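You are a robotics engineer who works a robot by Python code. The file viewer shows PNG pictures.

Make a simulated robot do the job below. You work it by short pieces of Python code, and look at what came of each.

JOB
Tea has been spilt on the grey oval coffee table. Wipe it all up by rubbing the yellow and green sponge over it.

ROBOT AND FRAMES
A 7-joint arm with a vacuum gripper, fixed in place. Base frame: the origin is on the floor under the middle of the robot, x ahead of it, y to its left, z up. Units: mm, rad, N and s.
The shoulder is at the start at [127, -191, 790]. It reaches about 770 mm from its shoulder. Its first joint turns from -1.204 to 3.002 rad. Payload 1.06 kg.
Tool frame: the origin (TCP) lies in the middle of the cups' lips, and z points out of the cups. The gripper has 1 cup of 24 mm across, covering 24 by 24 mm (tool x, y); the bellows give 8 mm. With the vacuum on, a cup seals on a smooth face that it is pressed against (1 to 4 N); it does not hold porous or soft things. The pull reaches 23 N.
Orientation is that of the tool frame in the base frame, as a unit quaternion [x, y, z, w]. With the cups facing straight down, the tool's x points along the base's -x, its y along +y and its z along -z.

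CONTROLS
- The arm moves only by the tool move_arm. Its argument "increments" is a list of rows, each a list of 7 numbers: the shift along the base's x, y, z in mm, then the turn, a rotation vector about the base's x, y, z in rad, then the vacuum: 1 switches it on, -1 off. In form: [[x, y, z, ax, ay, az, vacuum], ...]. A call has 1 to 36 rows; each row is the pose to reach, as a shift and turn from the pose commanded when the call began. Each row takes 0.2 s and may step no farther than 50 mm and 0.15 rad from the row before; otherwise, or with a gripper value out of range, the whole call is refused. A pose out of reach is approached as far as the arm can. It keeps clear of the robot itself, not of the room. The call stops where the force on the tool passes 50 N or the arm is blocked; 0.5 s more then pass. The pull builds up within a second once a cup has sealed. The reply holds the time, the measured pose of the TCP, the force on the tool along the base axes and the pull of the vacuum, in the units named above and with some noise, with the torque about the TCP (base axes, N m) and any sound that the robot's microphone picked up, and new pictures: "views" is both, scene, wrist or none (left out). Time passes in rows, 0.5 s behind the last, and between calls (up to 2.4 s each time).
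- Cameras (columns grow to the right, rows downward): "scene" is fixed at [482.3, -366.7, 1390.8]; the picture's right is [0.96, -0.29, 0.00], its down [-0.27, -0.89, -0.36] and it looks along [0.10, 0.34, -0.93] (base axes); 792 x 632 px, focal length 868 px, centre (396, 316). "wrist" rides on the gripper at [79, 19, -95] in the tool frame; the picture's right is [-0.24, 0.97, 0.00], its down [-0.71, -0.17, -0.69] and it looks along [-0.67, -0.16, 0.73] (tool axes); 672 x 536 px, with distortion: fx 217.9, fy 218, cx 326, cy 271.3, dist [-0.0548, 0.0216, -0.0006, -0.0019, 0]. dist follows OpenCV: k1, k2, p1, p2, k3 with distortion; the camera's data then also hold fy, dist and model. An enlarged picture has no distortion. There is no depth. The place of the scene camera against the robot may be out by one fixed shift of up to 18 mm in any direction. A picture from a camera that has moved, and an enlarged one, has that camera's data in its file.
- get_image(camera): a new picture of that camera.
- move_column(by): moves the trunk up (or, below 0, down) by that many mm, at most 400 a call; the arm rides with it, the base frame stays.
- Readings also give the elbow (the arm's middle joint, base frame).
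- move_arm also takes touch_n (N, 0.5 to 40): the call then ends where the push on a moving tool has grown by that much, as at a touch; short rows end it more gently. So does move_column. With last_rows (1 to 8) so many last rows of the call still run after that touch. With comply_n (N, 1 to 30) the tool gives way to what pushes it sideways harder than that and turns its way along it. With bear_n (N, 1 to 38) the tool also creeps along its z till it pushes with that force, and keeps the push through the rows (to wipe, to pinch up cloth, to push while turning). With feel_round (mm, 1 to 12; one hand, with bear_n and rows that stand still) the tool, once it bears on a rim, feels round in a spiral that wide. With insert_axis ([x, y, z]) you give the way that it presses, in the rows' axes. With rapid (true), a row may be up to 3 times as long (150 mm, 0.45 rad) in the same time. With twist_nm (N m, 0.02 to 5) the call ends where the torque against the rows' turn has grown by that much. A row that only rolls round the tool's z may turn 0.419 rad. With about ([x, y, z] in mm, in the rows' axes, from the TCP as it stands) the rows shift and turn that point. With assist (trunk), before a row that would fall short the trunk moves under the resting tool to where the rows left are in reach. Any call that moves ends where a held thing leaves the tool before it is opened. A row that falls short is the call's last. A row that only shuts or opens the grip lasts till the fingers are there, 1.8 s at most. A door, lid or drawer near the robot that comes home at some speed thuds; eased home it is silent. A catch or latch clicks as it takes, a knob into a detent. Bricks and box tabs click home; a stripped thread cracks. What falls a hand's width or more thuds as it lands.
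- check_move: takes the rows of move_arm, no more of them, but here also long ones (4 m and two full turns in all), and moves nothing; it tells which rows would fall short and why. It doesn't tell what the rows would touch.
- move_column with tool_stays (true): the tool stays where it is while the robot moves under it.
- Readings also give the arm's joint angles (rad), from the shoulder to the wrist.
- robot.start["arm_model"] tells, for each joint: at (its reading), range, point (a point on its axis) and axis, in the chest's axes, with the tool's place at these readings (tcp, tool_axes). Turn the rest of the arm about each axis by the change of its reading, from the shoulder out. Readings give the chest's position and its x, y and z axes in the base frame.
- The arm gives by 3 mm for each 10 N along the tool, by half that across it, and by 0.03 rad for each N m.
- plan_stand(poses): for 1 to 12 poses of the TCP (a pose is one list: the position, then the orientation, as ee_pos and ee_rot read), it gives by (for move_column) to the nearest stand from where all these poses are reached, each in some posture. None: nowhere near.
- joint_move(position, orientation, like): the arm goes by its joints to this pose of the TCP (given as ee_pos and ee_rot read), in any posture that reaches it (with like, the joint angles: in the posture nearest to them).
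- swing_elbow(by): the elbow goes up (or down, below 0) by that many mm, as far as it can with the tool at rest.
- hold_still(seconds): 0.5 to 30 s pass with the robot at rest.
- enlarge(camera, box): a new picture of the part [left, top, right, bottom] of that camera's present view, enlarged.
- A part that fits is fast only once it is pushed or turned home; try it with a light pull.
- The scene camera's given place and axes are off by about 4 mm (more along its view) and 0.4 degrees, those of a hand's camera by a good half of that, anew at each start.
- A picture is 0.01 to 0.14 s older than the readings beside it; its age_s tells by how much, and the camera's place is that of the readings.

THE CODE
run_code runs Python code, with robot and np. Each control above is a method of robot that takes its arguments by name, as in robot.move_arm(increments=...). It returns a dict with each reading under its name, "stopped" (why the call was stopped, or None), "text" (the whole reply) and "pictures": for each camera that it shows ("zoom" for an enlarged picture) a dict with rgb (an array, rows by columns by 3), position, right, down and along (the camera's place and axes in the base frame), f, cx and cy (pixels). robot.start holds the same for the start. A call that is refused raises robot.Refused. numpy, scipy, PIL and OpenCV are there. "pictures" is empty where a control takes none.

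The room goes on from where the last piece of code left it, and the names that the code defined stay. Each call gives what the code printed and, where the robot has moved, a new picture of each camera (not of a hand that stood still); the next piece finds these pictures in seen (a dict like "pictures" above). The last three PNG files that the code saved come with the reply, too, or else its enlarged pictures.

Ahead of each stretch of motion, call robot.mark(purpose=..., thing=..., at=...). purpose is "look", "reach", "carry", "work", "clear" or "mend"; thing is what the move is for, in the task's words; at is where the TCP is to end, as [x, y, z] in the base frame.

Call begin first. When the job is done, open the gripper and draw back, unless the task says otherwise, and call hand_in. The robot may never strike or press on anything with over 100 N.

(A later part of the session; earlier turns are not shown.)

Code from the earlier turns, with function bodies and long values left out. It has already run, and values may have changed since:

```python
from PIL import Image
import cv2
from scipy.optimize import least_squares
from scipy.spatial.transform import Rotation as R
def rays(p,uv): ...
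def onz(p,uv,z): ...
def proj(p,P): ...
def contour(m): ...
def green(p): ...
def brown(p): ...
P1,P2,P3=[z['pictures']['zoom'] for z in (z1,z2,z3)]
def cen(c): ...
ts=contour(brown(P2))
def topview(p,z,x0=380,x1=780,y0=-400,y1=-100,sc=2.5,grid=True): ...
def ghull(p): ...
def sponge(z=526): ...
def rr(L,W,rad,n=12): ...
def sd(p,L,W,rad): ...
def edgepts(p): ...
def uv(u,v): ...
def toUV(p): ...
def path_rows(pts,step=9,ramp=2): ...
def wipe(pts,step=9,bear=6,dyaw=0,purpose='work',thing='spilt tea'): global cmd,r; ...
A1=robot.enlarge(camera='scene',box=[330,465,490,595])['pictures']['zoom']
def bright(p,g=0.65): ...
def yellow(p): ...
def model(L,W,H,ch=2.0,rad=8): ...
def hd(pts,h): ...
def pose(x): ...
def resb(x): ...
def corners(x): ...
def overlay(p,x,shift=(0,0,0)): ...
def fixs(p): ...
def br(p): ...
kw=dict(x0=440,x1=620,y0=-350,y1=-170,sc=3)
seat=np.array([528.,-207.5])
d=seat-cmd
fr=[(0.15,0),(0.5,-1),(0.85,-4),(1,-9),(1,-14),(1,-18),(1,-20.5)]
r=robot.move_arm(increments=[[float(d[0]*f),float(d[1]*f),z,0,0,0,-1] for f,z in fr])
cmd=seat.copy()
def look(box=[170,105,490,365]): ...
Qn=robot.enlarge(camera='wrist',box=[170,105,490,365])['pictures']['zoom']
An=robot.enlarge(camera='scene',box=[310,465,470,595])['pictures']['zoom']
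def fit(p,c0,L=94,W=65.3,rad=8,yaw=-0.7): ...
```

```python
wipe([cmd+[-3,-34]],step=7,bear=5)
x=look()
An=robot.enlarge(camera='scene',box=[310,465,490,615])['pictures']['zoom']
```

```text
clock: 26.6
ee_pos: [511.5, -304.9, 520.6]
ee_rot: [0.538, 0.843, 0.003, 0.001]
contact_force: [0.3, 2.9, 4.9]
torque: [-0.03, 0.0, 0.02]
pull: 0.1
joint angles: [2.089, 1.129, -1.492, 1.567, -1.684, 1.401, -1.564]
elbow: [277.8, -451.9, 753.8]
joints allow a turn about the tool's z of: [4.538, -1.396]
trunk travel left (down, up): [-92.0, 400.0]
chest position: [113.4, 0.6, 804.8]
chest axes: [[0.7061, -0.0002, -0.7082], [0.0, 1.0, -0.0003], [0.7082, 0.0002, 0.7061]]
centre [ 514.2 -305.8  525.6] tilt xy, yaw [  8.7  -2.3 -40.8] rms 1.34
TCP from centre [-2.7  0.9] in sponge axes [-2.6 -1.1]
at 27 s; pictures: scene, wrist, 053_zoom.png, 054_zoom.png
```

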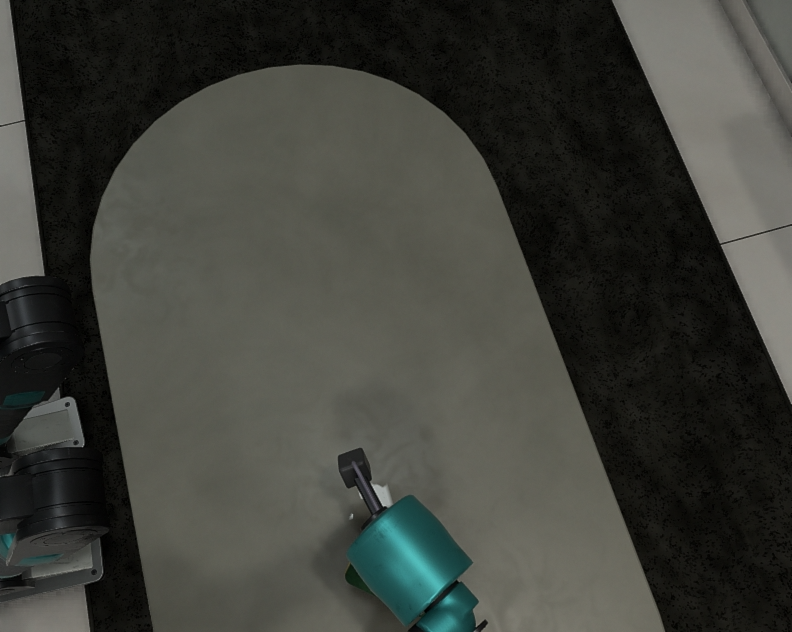

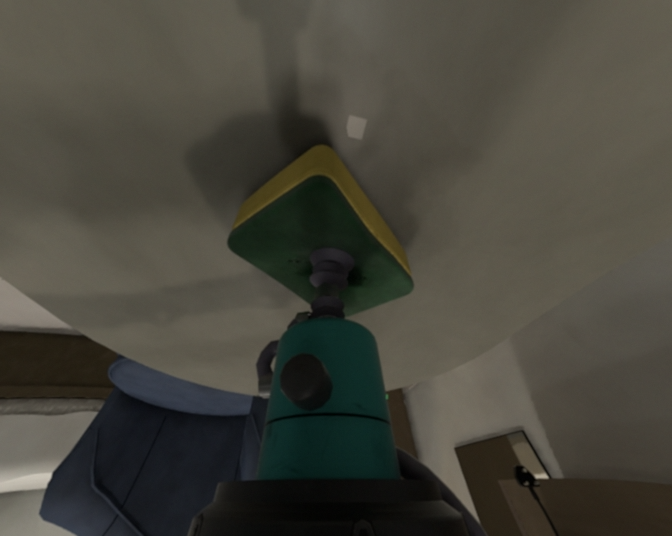

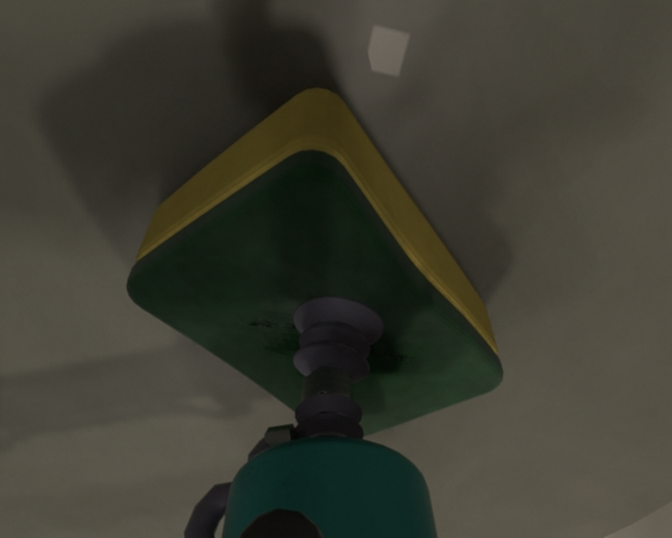

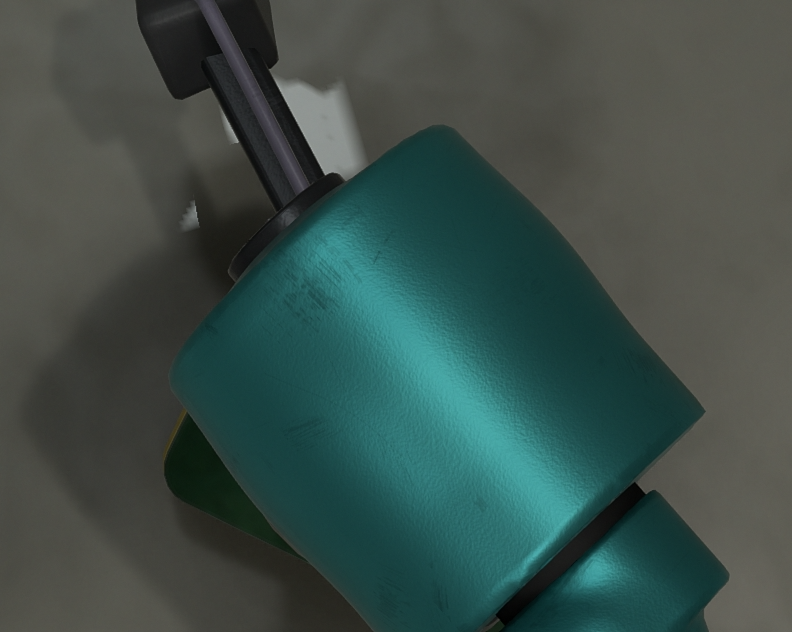

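```python
print(np.sort(A1['rgb'][100:220,150:290,1].ravel())[-2000],np.sort(An['rgb'][85:170,280:350,1].ravel())[-600])
wipe([cmd+[14,-5],cmd+[32,-4]],step=6,bear=5,dyaw=0.40)
x=look()
```

```text
190 150
clock: 28.6
ee_pos: [542.8, -311.0, 520.6]
ee_rot: [0.359, 0.933, -0.001, -0.002]
contact_force: [-3.8, -0.6, 4.7]
torque: [-0.04, -0.02, -0.05]
pull: 0.0
joint angles: [2.098, 1.045, -1.48, 1.41, -1.677, 1.421, -2.04]
elbow: [296.0, -440.6, 751.2]
joints allow a turn about the tool's z of: [5.061, -0.873]
trunk travel left (down, up): [-92.0, 400.0]
chest position: [113.2, 0.5, 804.8]
chest axes: [[0.7062, -0.0001, -0.708], [0.0, 1.0, -0.0002], [0.708, 0.0001, 0.7062]]
centre [ 538.5 -321.4  526.6] tilt xy, yaw [ -1.9   8.6 -20.3] rms 1.51
TCP from centre [ 4.3 10.4] in sponge axes [ 0.4 11.2]
at 29 s; pictures: scene, wrist, 057_zoom.png
```

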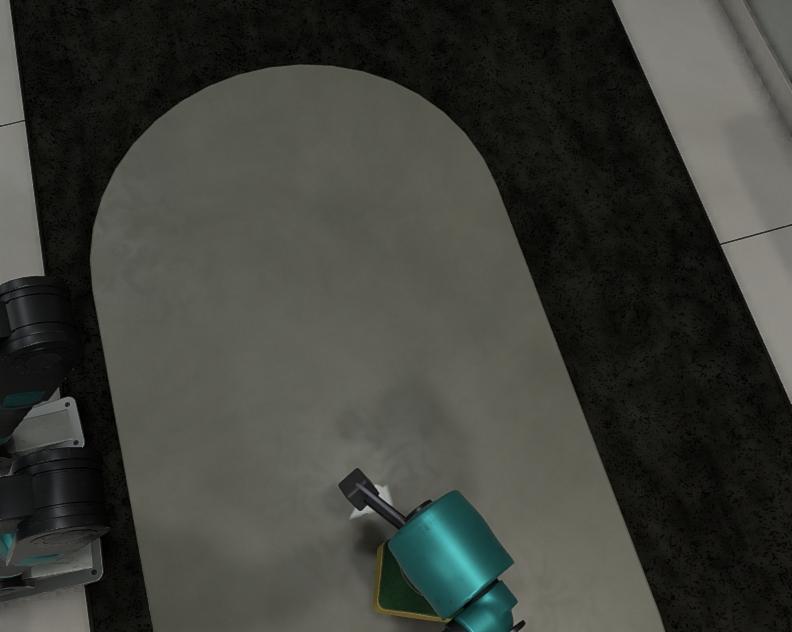

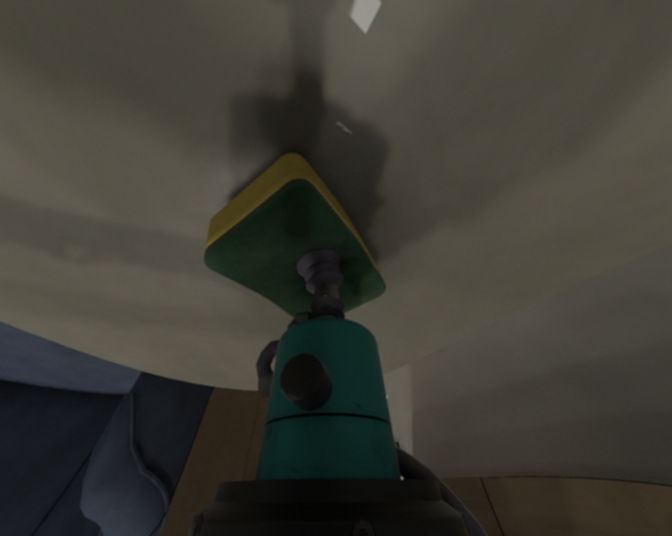

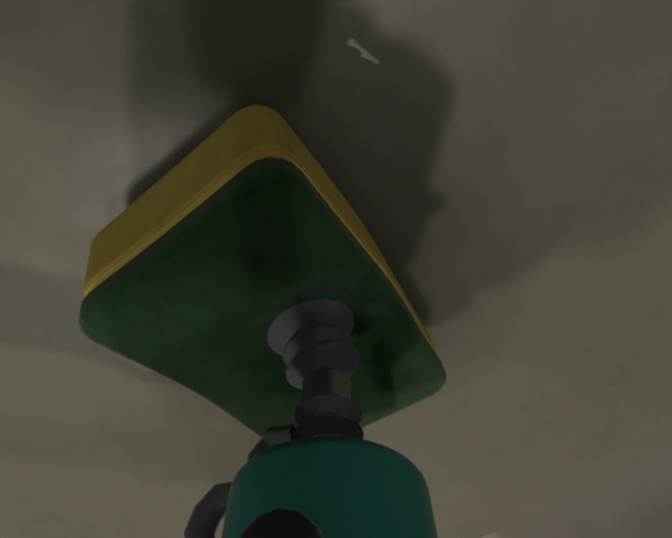

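```python
Qa=robot.enlarge(camera='wrist',box=[190,0,520,300])['pictures']['zoom']
An=robot.enlarge(camera='scene',box=[310,465,490,615])['pictures']['zoom']
def chroma(im):
    a=cv2.GaussianBlur(im.astype(np.float32),(0,0),2.5)+1
    c=a[...,2]/a[...,0]; m=np.median(c[im[...,0]>20])
    g=np.clip((c-m)*1200+128,0,255).astype(np.uint8); return np.dstack([g]*3)
kw=dict(x0=440,x1=620,y0=-360,y1=-180,sc=3)
def withpud(im,kw=kw):
    im=im.copy(); P=onz(fixs(P2),ts,494)
    q=np.stack([(P[:,0]-kw['x0'])*kw['sc'],(kw['y1']-P[:,1])*kw['sc']],1)
    for p in q[::12]: cv2.circle(im,tuple(p.astype(int)),1,(255,0,0),-1)
    return im
t1=topview(br(Qa),494,grid=False,**kw); t2=topview(fixs(An),494,grid=False,**kw)
Image.fromarray(np.vstack([np.hstack([withpud(t1),withpud(t2)]),np.hstack([withpud(chroma(t1)),withpud(chroma(t2))])])).save('t.png')
```

```text
at 29 s; pictures: t.png
```

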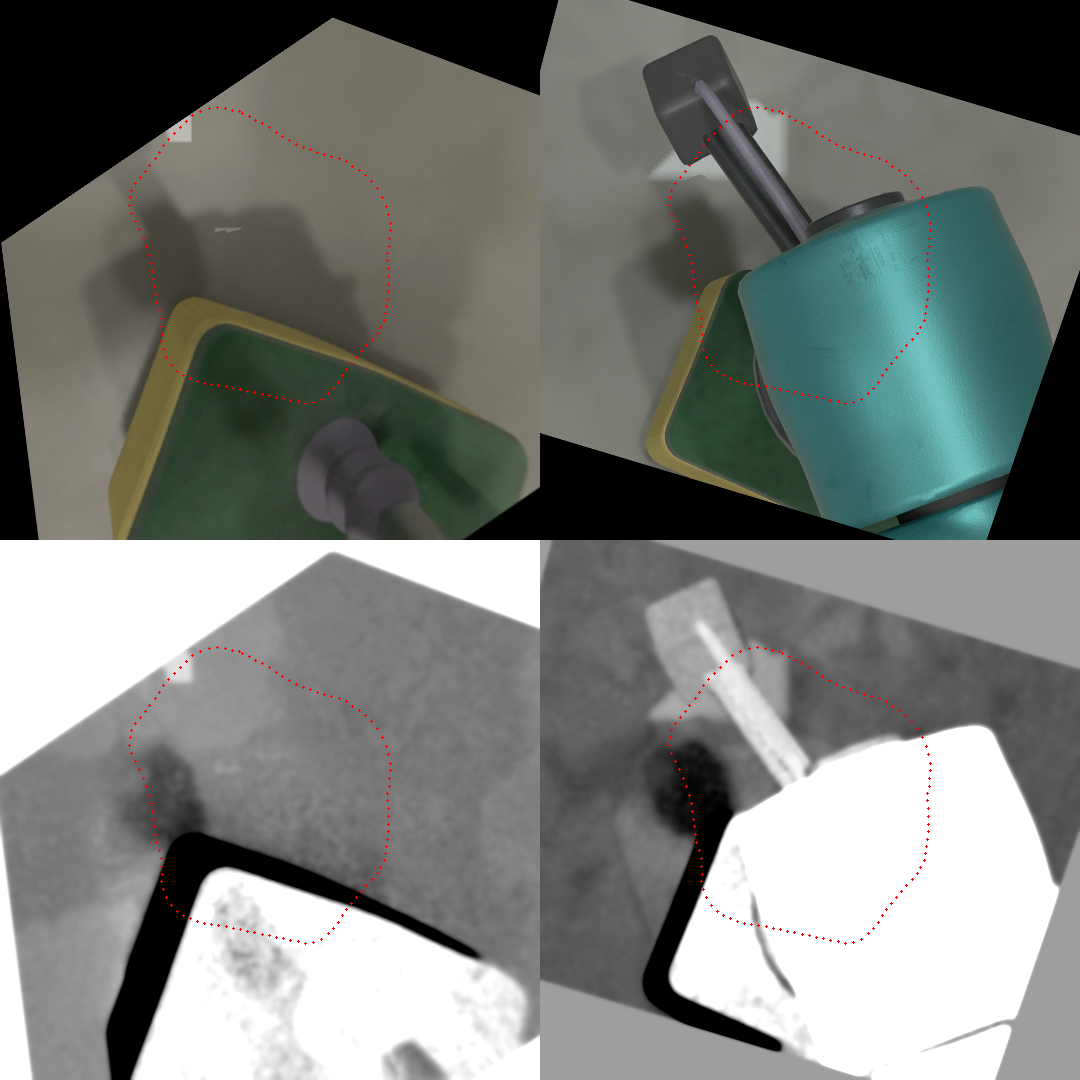

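```python
print(cmd)
robot.mark(purpose='reach',thing='yellow and green sponge',at=[529.5,-330.5,520])
rows=[[-3,0,1.5],[-6,-0.5,5],[-8,-1,10],[-10,-5,14.5],[-12,-12,16],[-13,-17,15]]
r=robot.move_arm(increments=[q+[0,0,0,-1] for q in rows]); print(r['ee_pos'],r['contact_force'])
cmd=cmd+[-13,-17]
Q=robot.enlarge(camera='wrist',box=[170,105,490,365])['pictures']['zoom']
x=fit(Q,[535,-321,526],yaw=-0.35); print(cv2.minAreaRect(onz(Q,ghull(Q),525.5)[:,:2].astype(np.float32)))
```

```text
[ 545.  -310.5]
[528.3, -328.2, 532.7] [-0.5, -1.0, -0.2]
centre [ 533.6 -322.9  524.7] tilt xy, yaw [  0.6  -1.1 -20.5] rms 0.39
((533.8772583007812, -322.4404602050781), (64.72368621826172, 95.27369689941406), 69.57987976074219)
at 30 s; pictures: scene, wrist, 062_zoom.png
```

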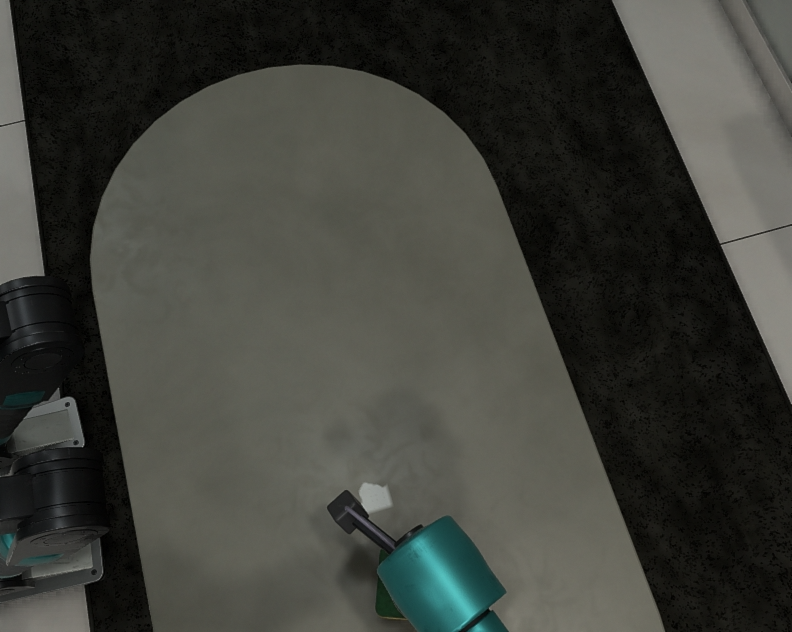

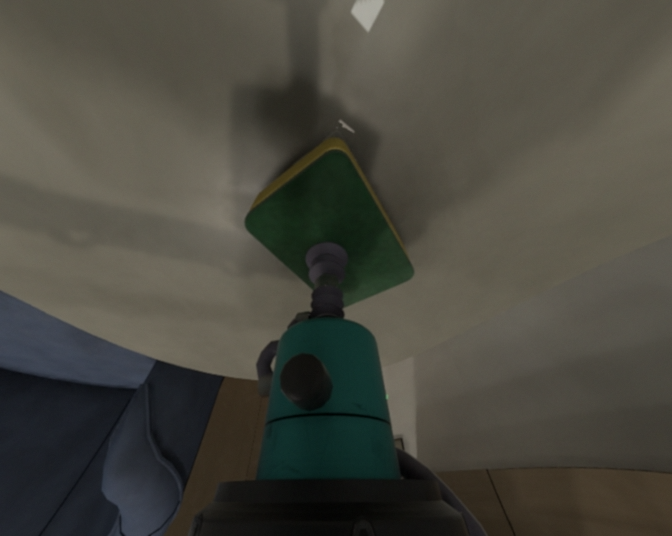

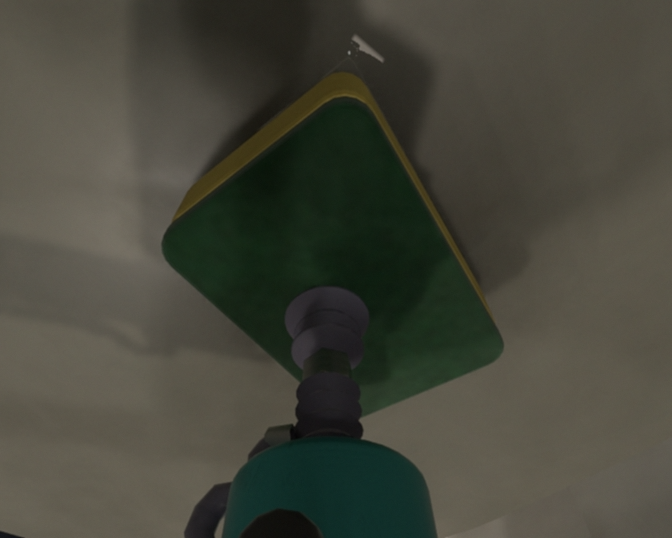

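```python
zt=robot.enlarge(camera='wrist',box=[310,105,380,160])
robot.mark(purpose='reach',thing='yellow and green sponge',at=[528.5,-336.7,520])
r=robot.move_arm(increments=[q+[0,0,0,-1] for q in [[0,-4,-0.5],[0.2,-8,-2.5],[0.2,-8.5,-7],[0.2,-8.5,-10.5],[0.2,-8.5,-12.5]]]); print(r['ee_pos'],r['contact_force'])
cmd=np.array([528.5,-336.7])
wipe([cmd+[-4,36]],step=7,bear=5)
x=look()
```

```text
[530.7, -334.9, 521.4] [-0.3, 0.0, 4.8]
clock: 33.5
ee_pos: [526.7, -301.4, 522.0]
ee_rot: [0.359, 0.933, 0.0, 0.0]
contact_force: [-0.1, -3.1, 3.8]
torque: [0.01, -0.01, -0.01]
pull: 0.2
joint angles: [2.08, 1.077, -1.463, 1.504, -1.695, 1.428, -1.977]
elbow: [289.6, -443.4, 746.9]
joints allow a turn about the tool's z of: [4.887, -1.047]
trunk travel left (down, up): [-92.0, 400.0]
chest position: [113.4, 0.4, 804.8]
chest axes: [[0.7061, 0.0, -0.7082], [0.0, 1.0, 0.0], [0.7082, 0.0, 0.7061]]
centre [ 533.3 -302.1  526.1] tilt xy, yaw [ -3.7  -1.9 -19.4] rms 0.89
TCP from centre [-6.6  0.7] in sponge axes [-6.5 -1.6]
at 34 s; pictures: scene, wrist, 064_zoom.png, 067_zoom.png
```

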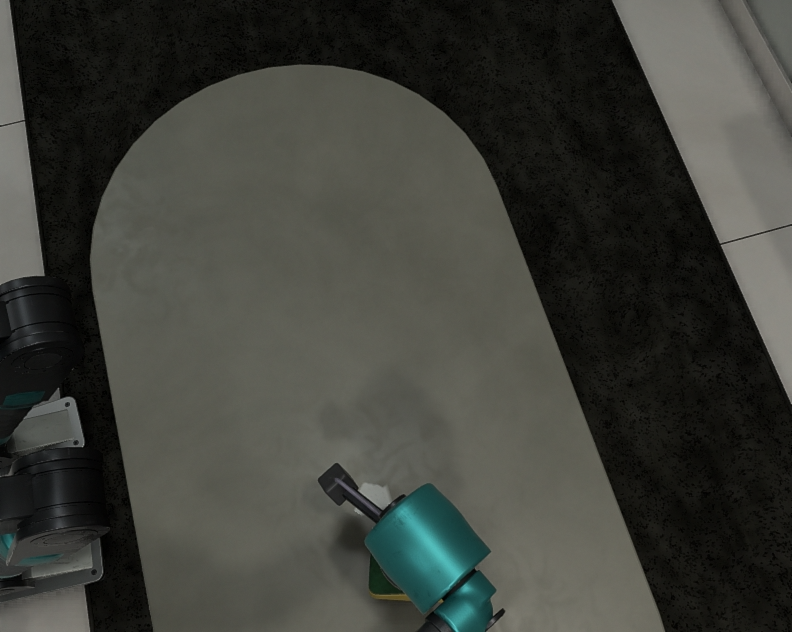

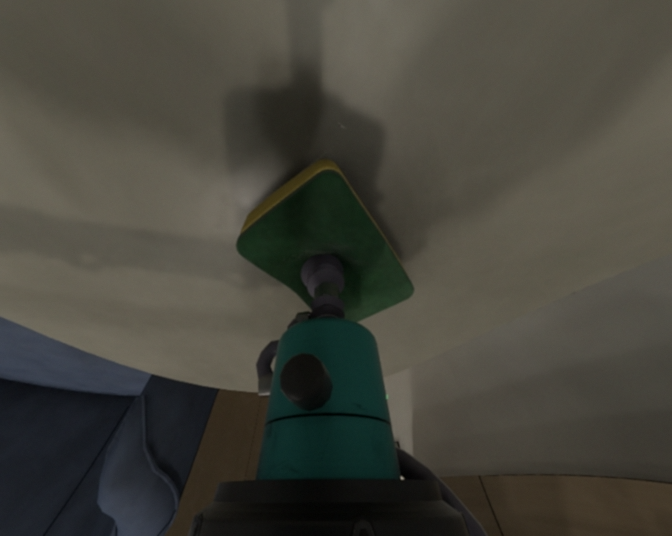

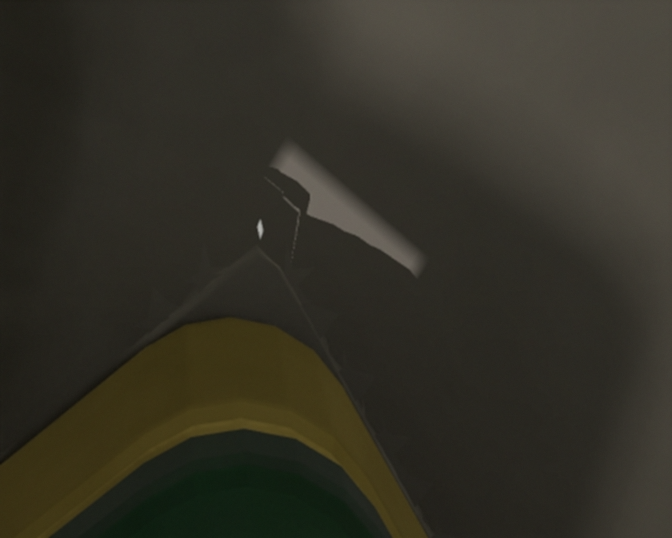

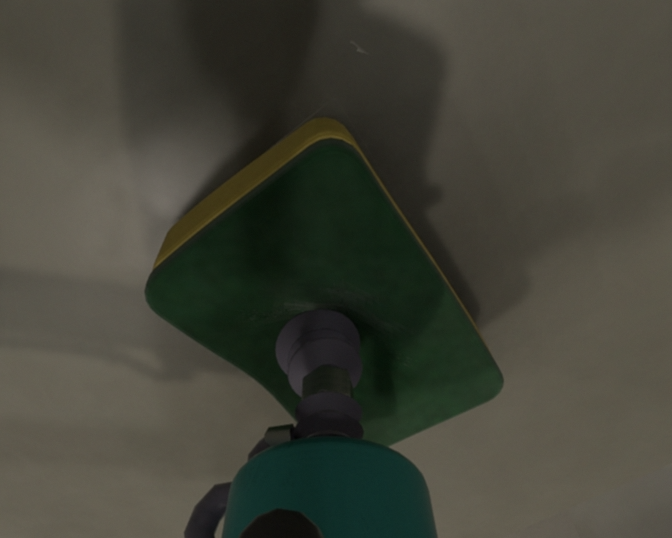

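```python
wipe([cmd+[-9,28],cmd+[-10,56]],step=7,bear=5,dyaw=-0.08)
x=look()
```

```text
clock: 36.0
ee_pos: [516.2, -245.6, 521.3]
ee_rot: [0.393, 0.92, 0.0, 0.002]
contact_force: [0.7, -3.0, 5.0]
torque: [0.06, -0.03, 0.02]
pull: 0.2
joint angles: [2.073, 0.997, -1.454, 1.607, -1.731, 1.45, -1.721]
elbow: [309.4, -430.8, 741.6]
joints allow a turn about the tool's z of: [4.712, -1.222]
trunk travel left (down, up): [-92.0, 400.0]
chest position: [113.4, 0.4, 804.8]
chest axes: [[0.7061, 0.0, -0.7082], [0.0, 1.0, 0.0], [0.7082, 0.0, 0.7061]]
centre [ 524.  -247.6  526.5] tilt xy, yaw [ -3.7  -1.6 -23.5] rms 0.98
TCP from centre [-7.8  2. ] in sponge axes [-8.  -1.3]
at 36 s; pictures: scene, wrist, 070_zoom.png
```

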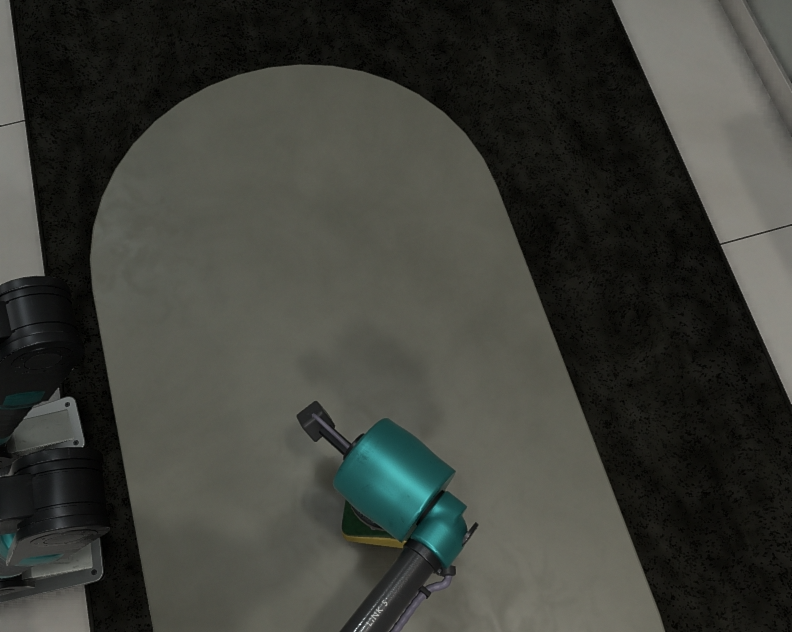

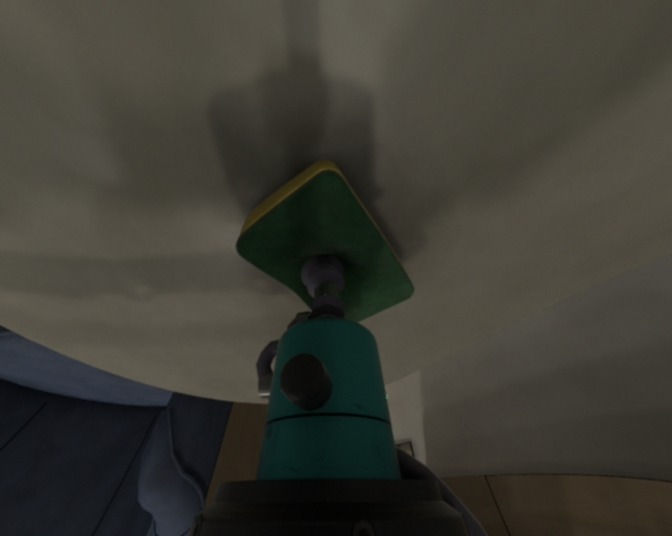

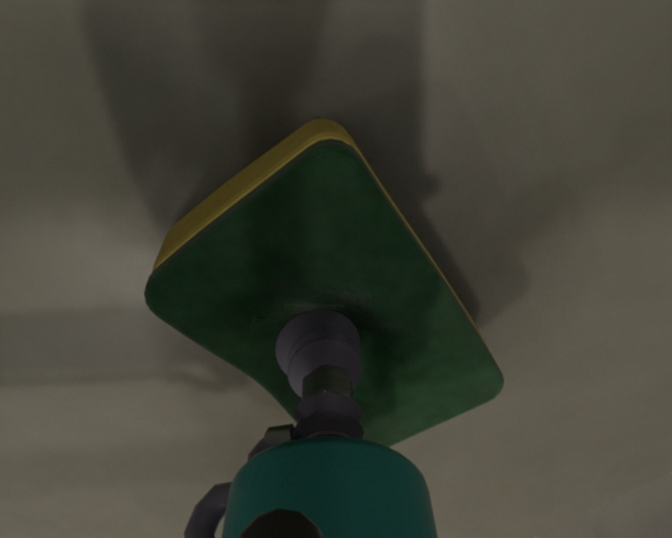

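```python
print(cmd)
wipe([cmd+[12,2],cmd+[30,-3],cmd+[62,-15]],step=8,bear=5,dyaw=-0.05)
x=look()
```

```text
[ 514.5 -244.7]
clock: 38.7
ee_pos: [577.3, -258.6, 520.0]
ee_rot: [0.414, 0.91, 0.002, -0.001]
contact_force: [-2.9, 0.2, 5.1]
torque: [-0.02, -0.03, 0.0]
pull: 0.1
joint angles: [2.093, 0.859, -1.429, 1.288, -1.716, 1.464, -1.864]
elbow: [338.8, -398.9, 736.1]
joints allow a turn about the tool's z of: [4.887, -1.047]
trunk travel left (down, up): [-92.0, 400.0]
chest position: [113.3, 0.6, 804.8]
chest axes: [[0.7062, -0.0002, -0.708], [0.0, 1.0, -0.0002], [0.708, 0.0001, 0.7062]]
centre [ 575.9 -249.9  525.4] tilt xy, yaw [  2.6   6.5 -28.8] rms 0.7
TCP from centre [ 1.4 -8.7] in sponge axes [ 5.5 -6.9]
at 39 s; pictures: scene, wrist, 073_zoom.png
```

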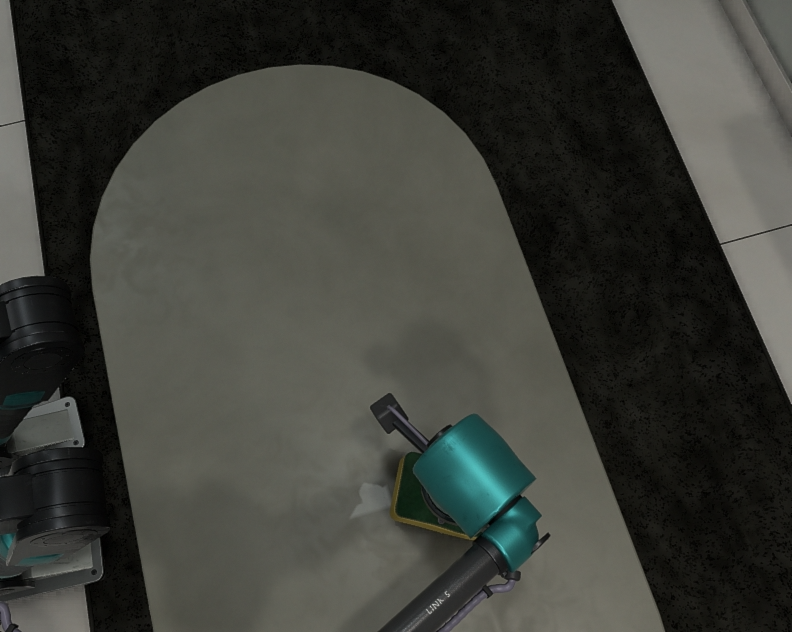

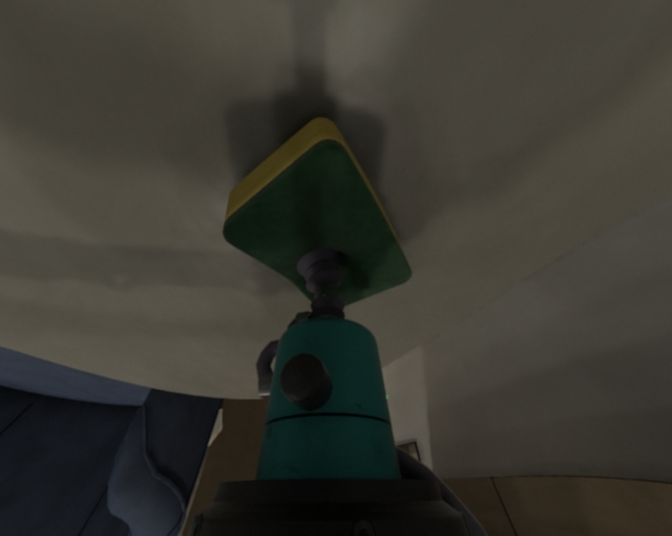

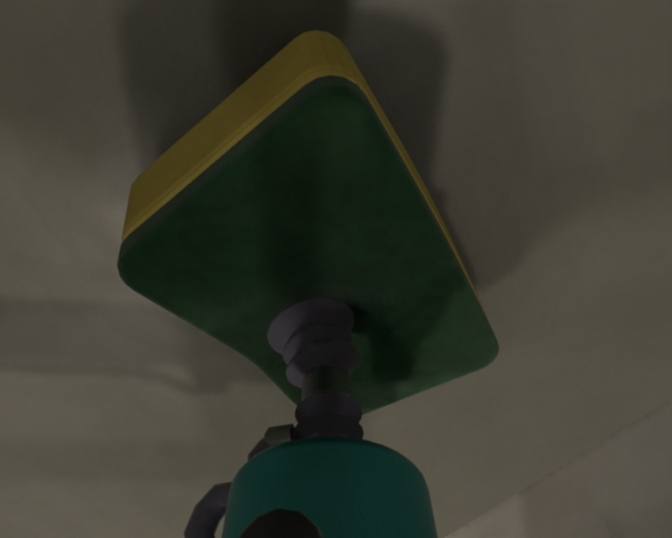

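```python
wipe([cmd+[91,-40]],step=9,bear=5,dyaw=0.02,purpose='carry',thing='yellow and green sponge')
x=look()
An=robot.enlarge(camera='scene',box=[320,460,500,610])['pictures']['zoom']
kw=dict(x0=440,x1=620,y0=-360,y1=-180,sc=3)
t2=topview(fixs(An),494,grid=False,**kw)
Image.fromarray(np.hstack([withpud(t2),withpud(chroma(t2))])).save('t.png'); Image.fromarray(An['rgb']).save('an.png')
```

```text
clock: 41.9
ee_pos: [668.0, -298.3, 520.9]
ee_rot: [0.41, 0.912, 0.001, 0.001]
contact_force: [-3.3, 1.9, 4.7]
torque: [-0.01, -0.01, 0.01]
pull: 0.2
joint angles: [2.15, 0.565, -1.4, 0.569, -1.714, 1.454, -2.299]
elbow: [394.7, -325.8, 739.9]
joints allow a turn about the tool's z of: [5.236, -0.698]
trunk travel left (down, up): [-92.0, 400.0]
chest position: [113.2, 0.6, 804.8]
chest axes: [[0.7062, -0.0002, -0.708], [0.0, 1.0, -0.0002], [0.708, 0.0002, 0.7062]]
centre [ 669.  -288.8  524.9] tilt xy, yaw [  4.1   5.5 -28. ] rms 0.77
TCP from centre [-1.  -9.5] in sponge axes [ 3.6 -8.9]
at 42 s; pictures: scene, wrist, t.png, an.png
```

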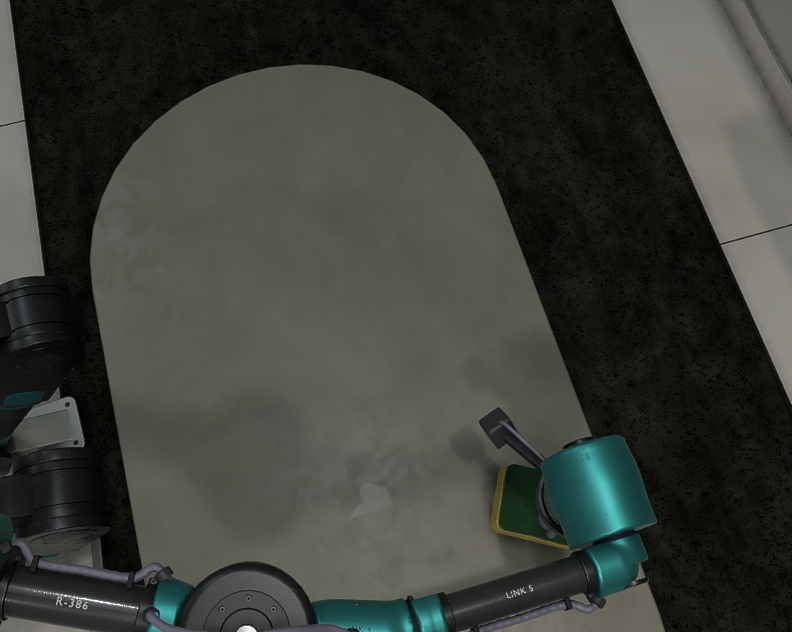

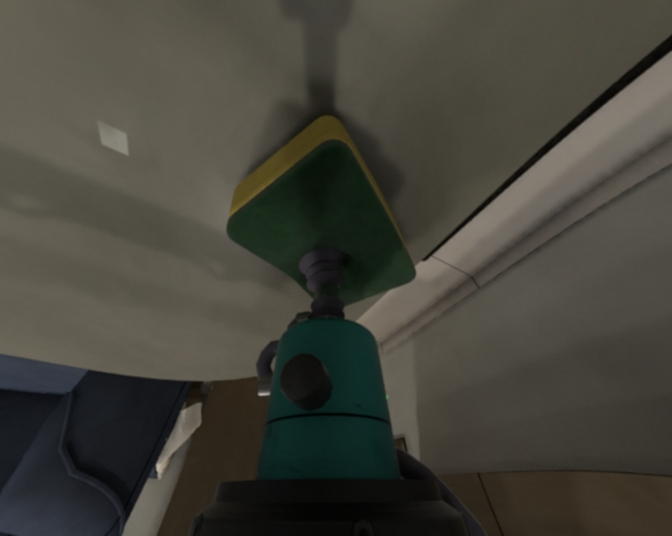

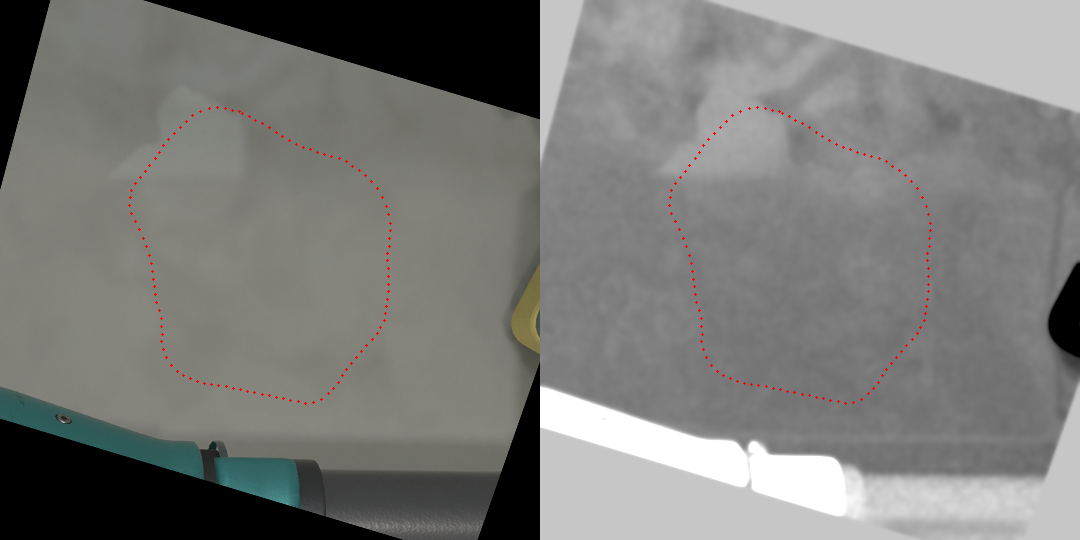

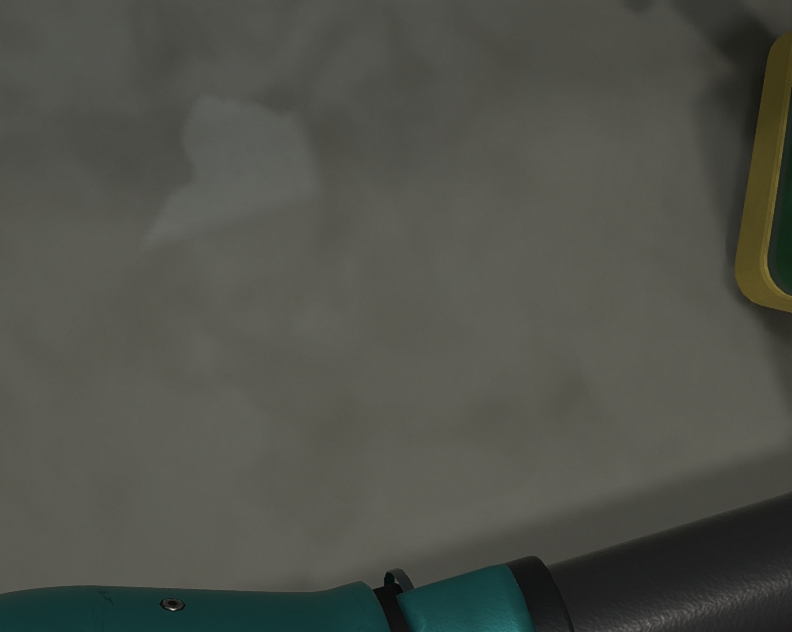

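```python
rows=[[-3,1.5,2],[-6,3,6],[-8,3.5,13],[-9,3.5,28],[-13,3,55],[-20,1,90],[-28,-1,120],[-34,-2,140],[-36,-2,148]]
rows=[q+[0,0,0,-1] for q in rows]
c=robot.check_move(increments=rows); print(c['text'])
if 'every row' in c['text']:
    robot.mark(purpose='clear',thing='yellow and green sponge',at=[632,-300,668])
    r=robot.move_arm(increments=rows); print(r['text'])
    Q=robot.enlarge(camera='wrist',box=[120,20,450,270])['pictures']['zoom']
    print(cv2.minAreaRect(onz(Q,ghull(Q),525.5)[:,:2].astype(np.float32)))
    An=robot.enlarge(camera='scene',box=[300,400,620,632])['pictures']['zoom']
    kw2=dict(x0=420,x1=760,y0=-420,y1=-160,sc=2.2)
    t1=topview(br(Q),494,grid=False,**kw2)
    Image.fromarray(np.hstack([withpud(t1,kw2),withpud(chroma(t1),kw2)])).save('t.png'); Image.fromarray(An['rgb']).save('an.png')
```

```text
every row is in reach
clock: 44.0
ee_pos: [631.9, -303.0, 665.3]
ee_rot: [0.41, 0.912, -0.001, 0.002]
contact_force: [0.5, 0.9, -0.1]
torque: [0.04, 0.0, 0.0]
pull: 0.1
joint angles: [2.381, 0.754, -1.372, 0.927, -1.689, 1.749, -2.133]
elbow: [368.1, -375.3, 803.3]
joints allow a turn about the tool's z of: [5.061, -0.873]
trunk travel left (down, up): [-92.0, 400.0]
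chest position: [113.5, 0.4, 804.7]
chest axes: [[0.7059, 0.0, -0.7083], [0.0, 1.0, 0.0], [0.7083, 0.0, 0.7059]]
((664.9364624023438, -284.2512512207031), (63.877899169921875, 94.23355865478516), 62.59992599487305)
at 44 s; pictures: scene, wrist, t.png, an.png
```

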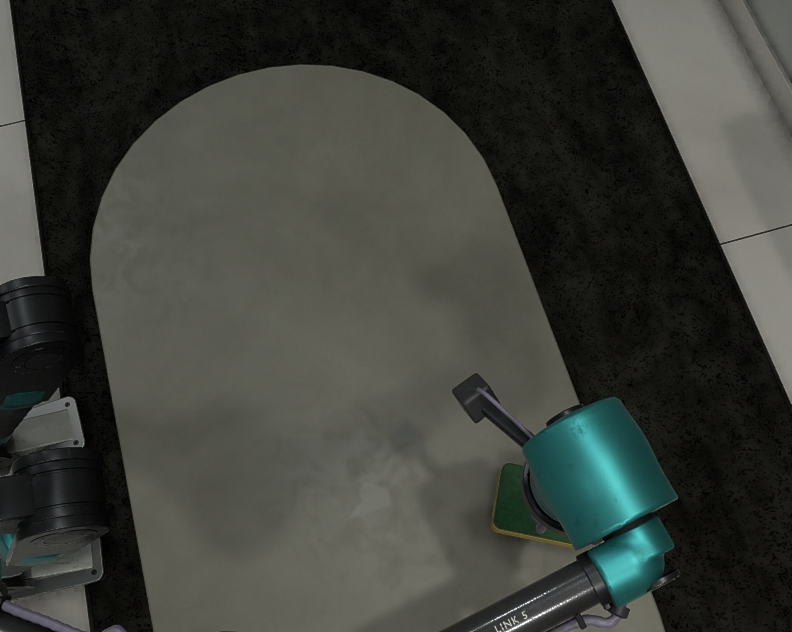

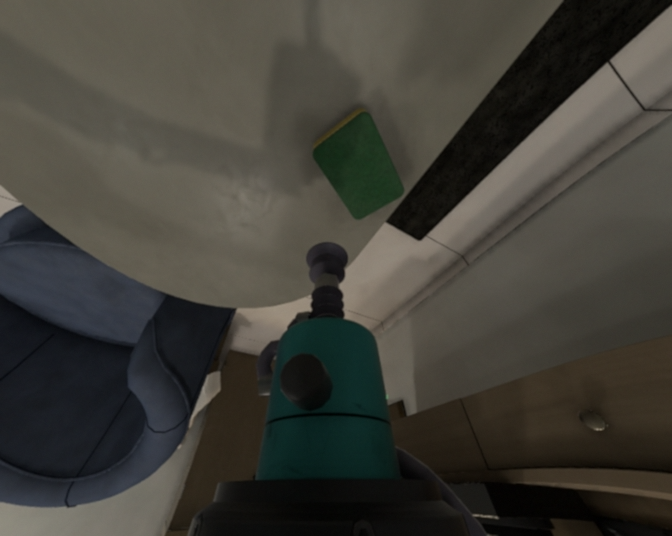

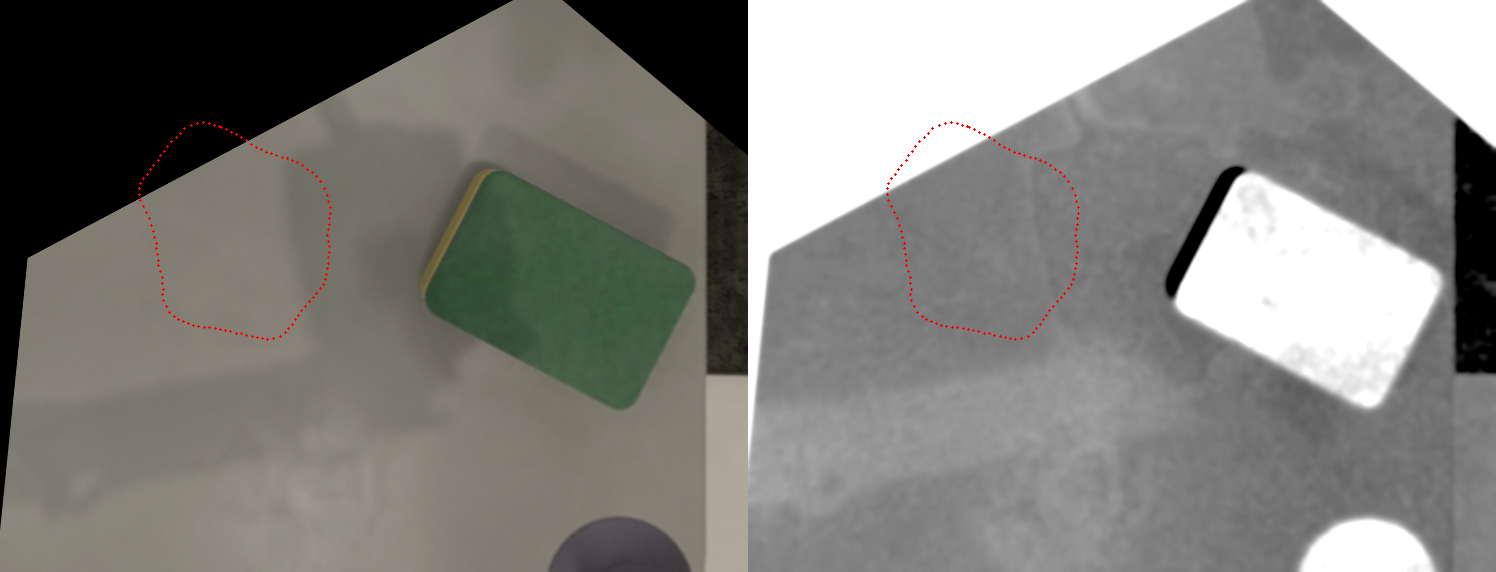

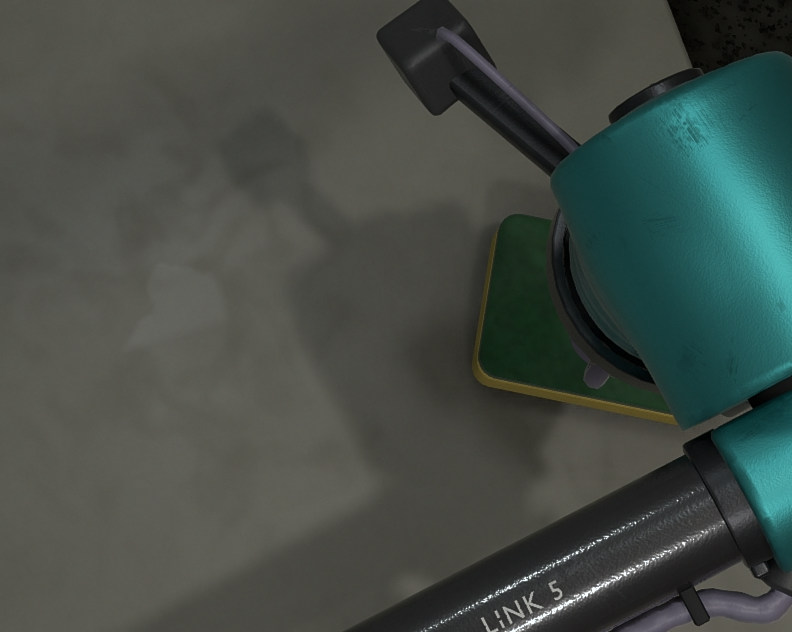

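Request:
hand_in()

```text
Handed in.
```

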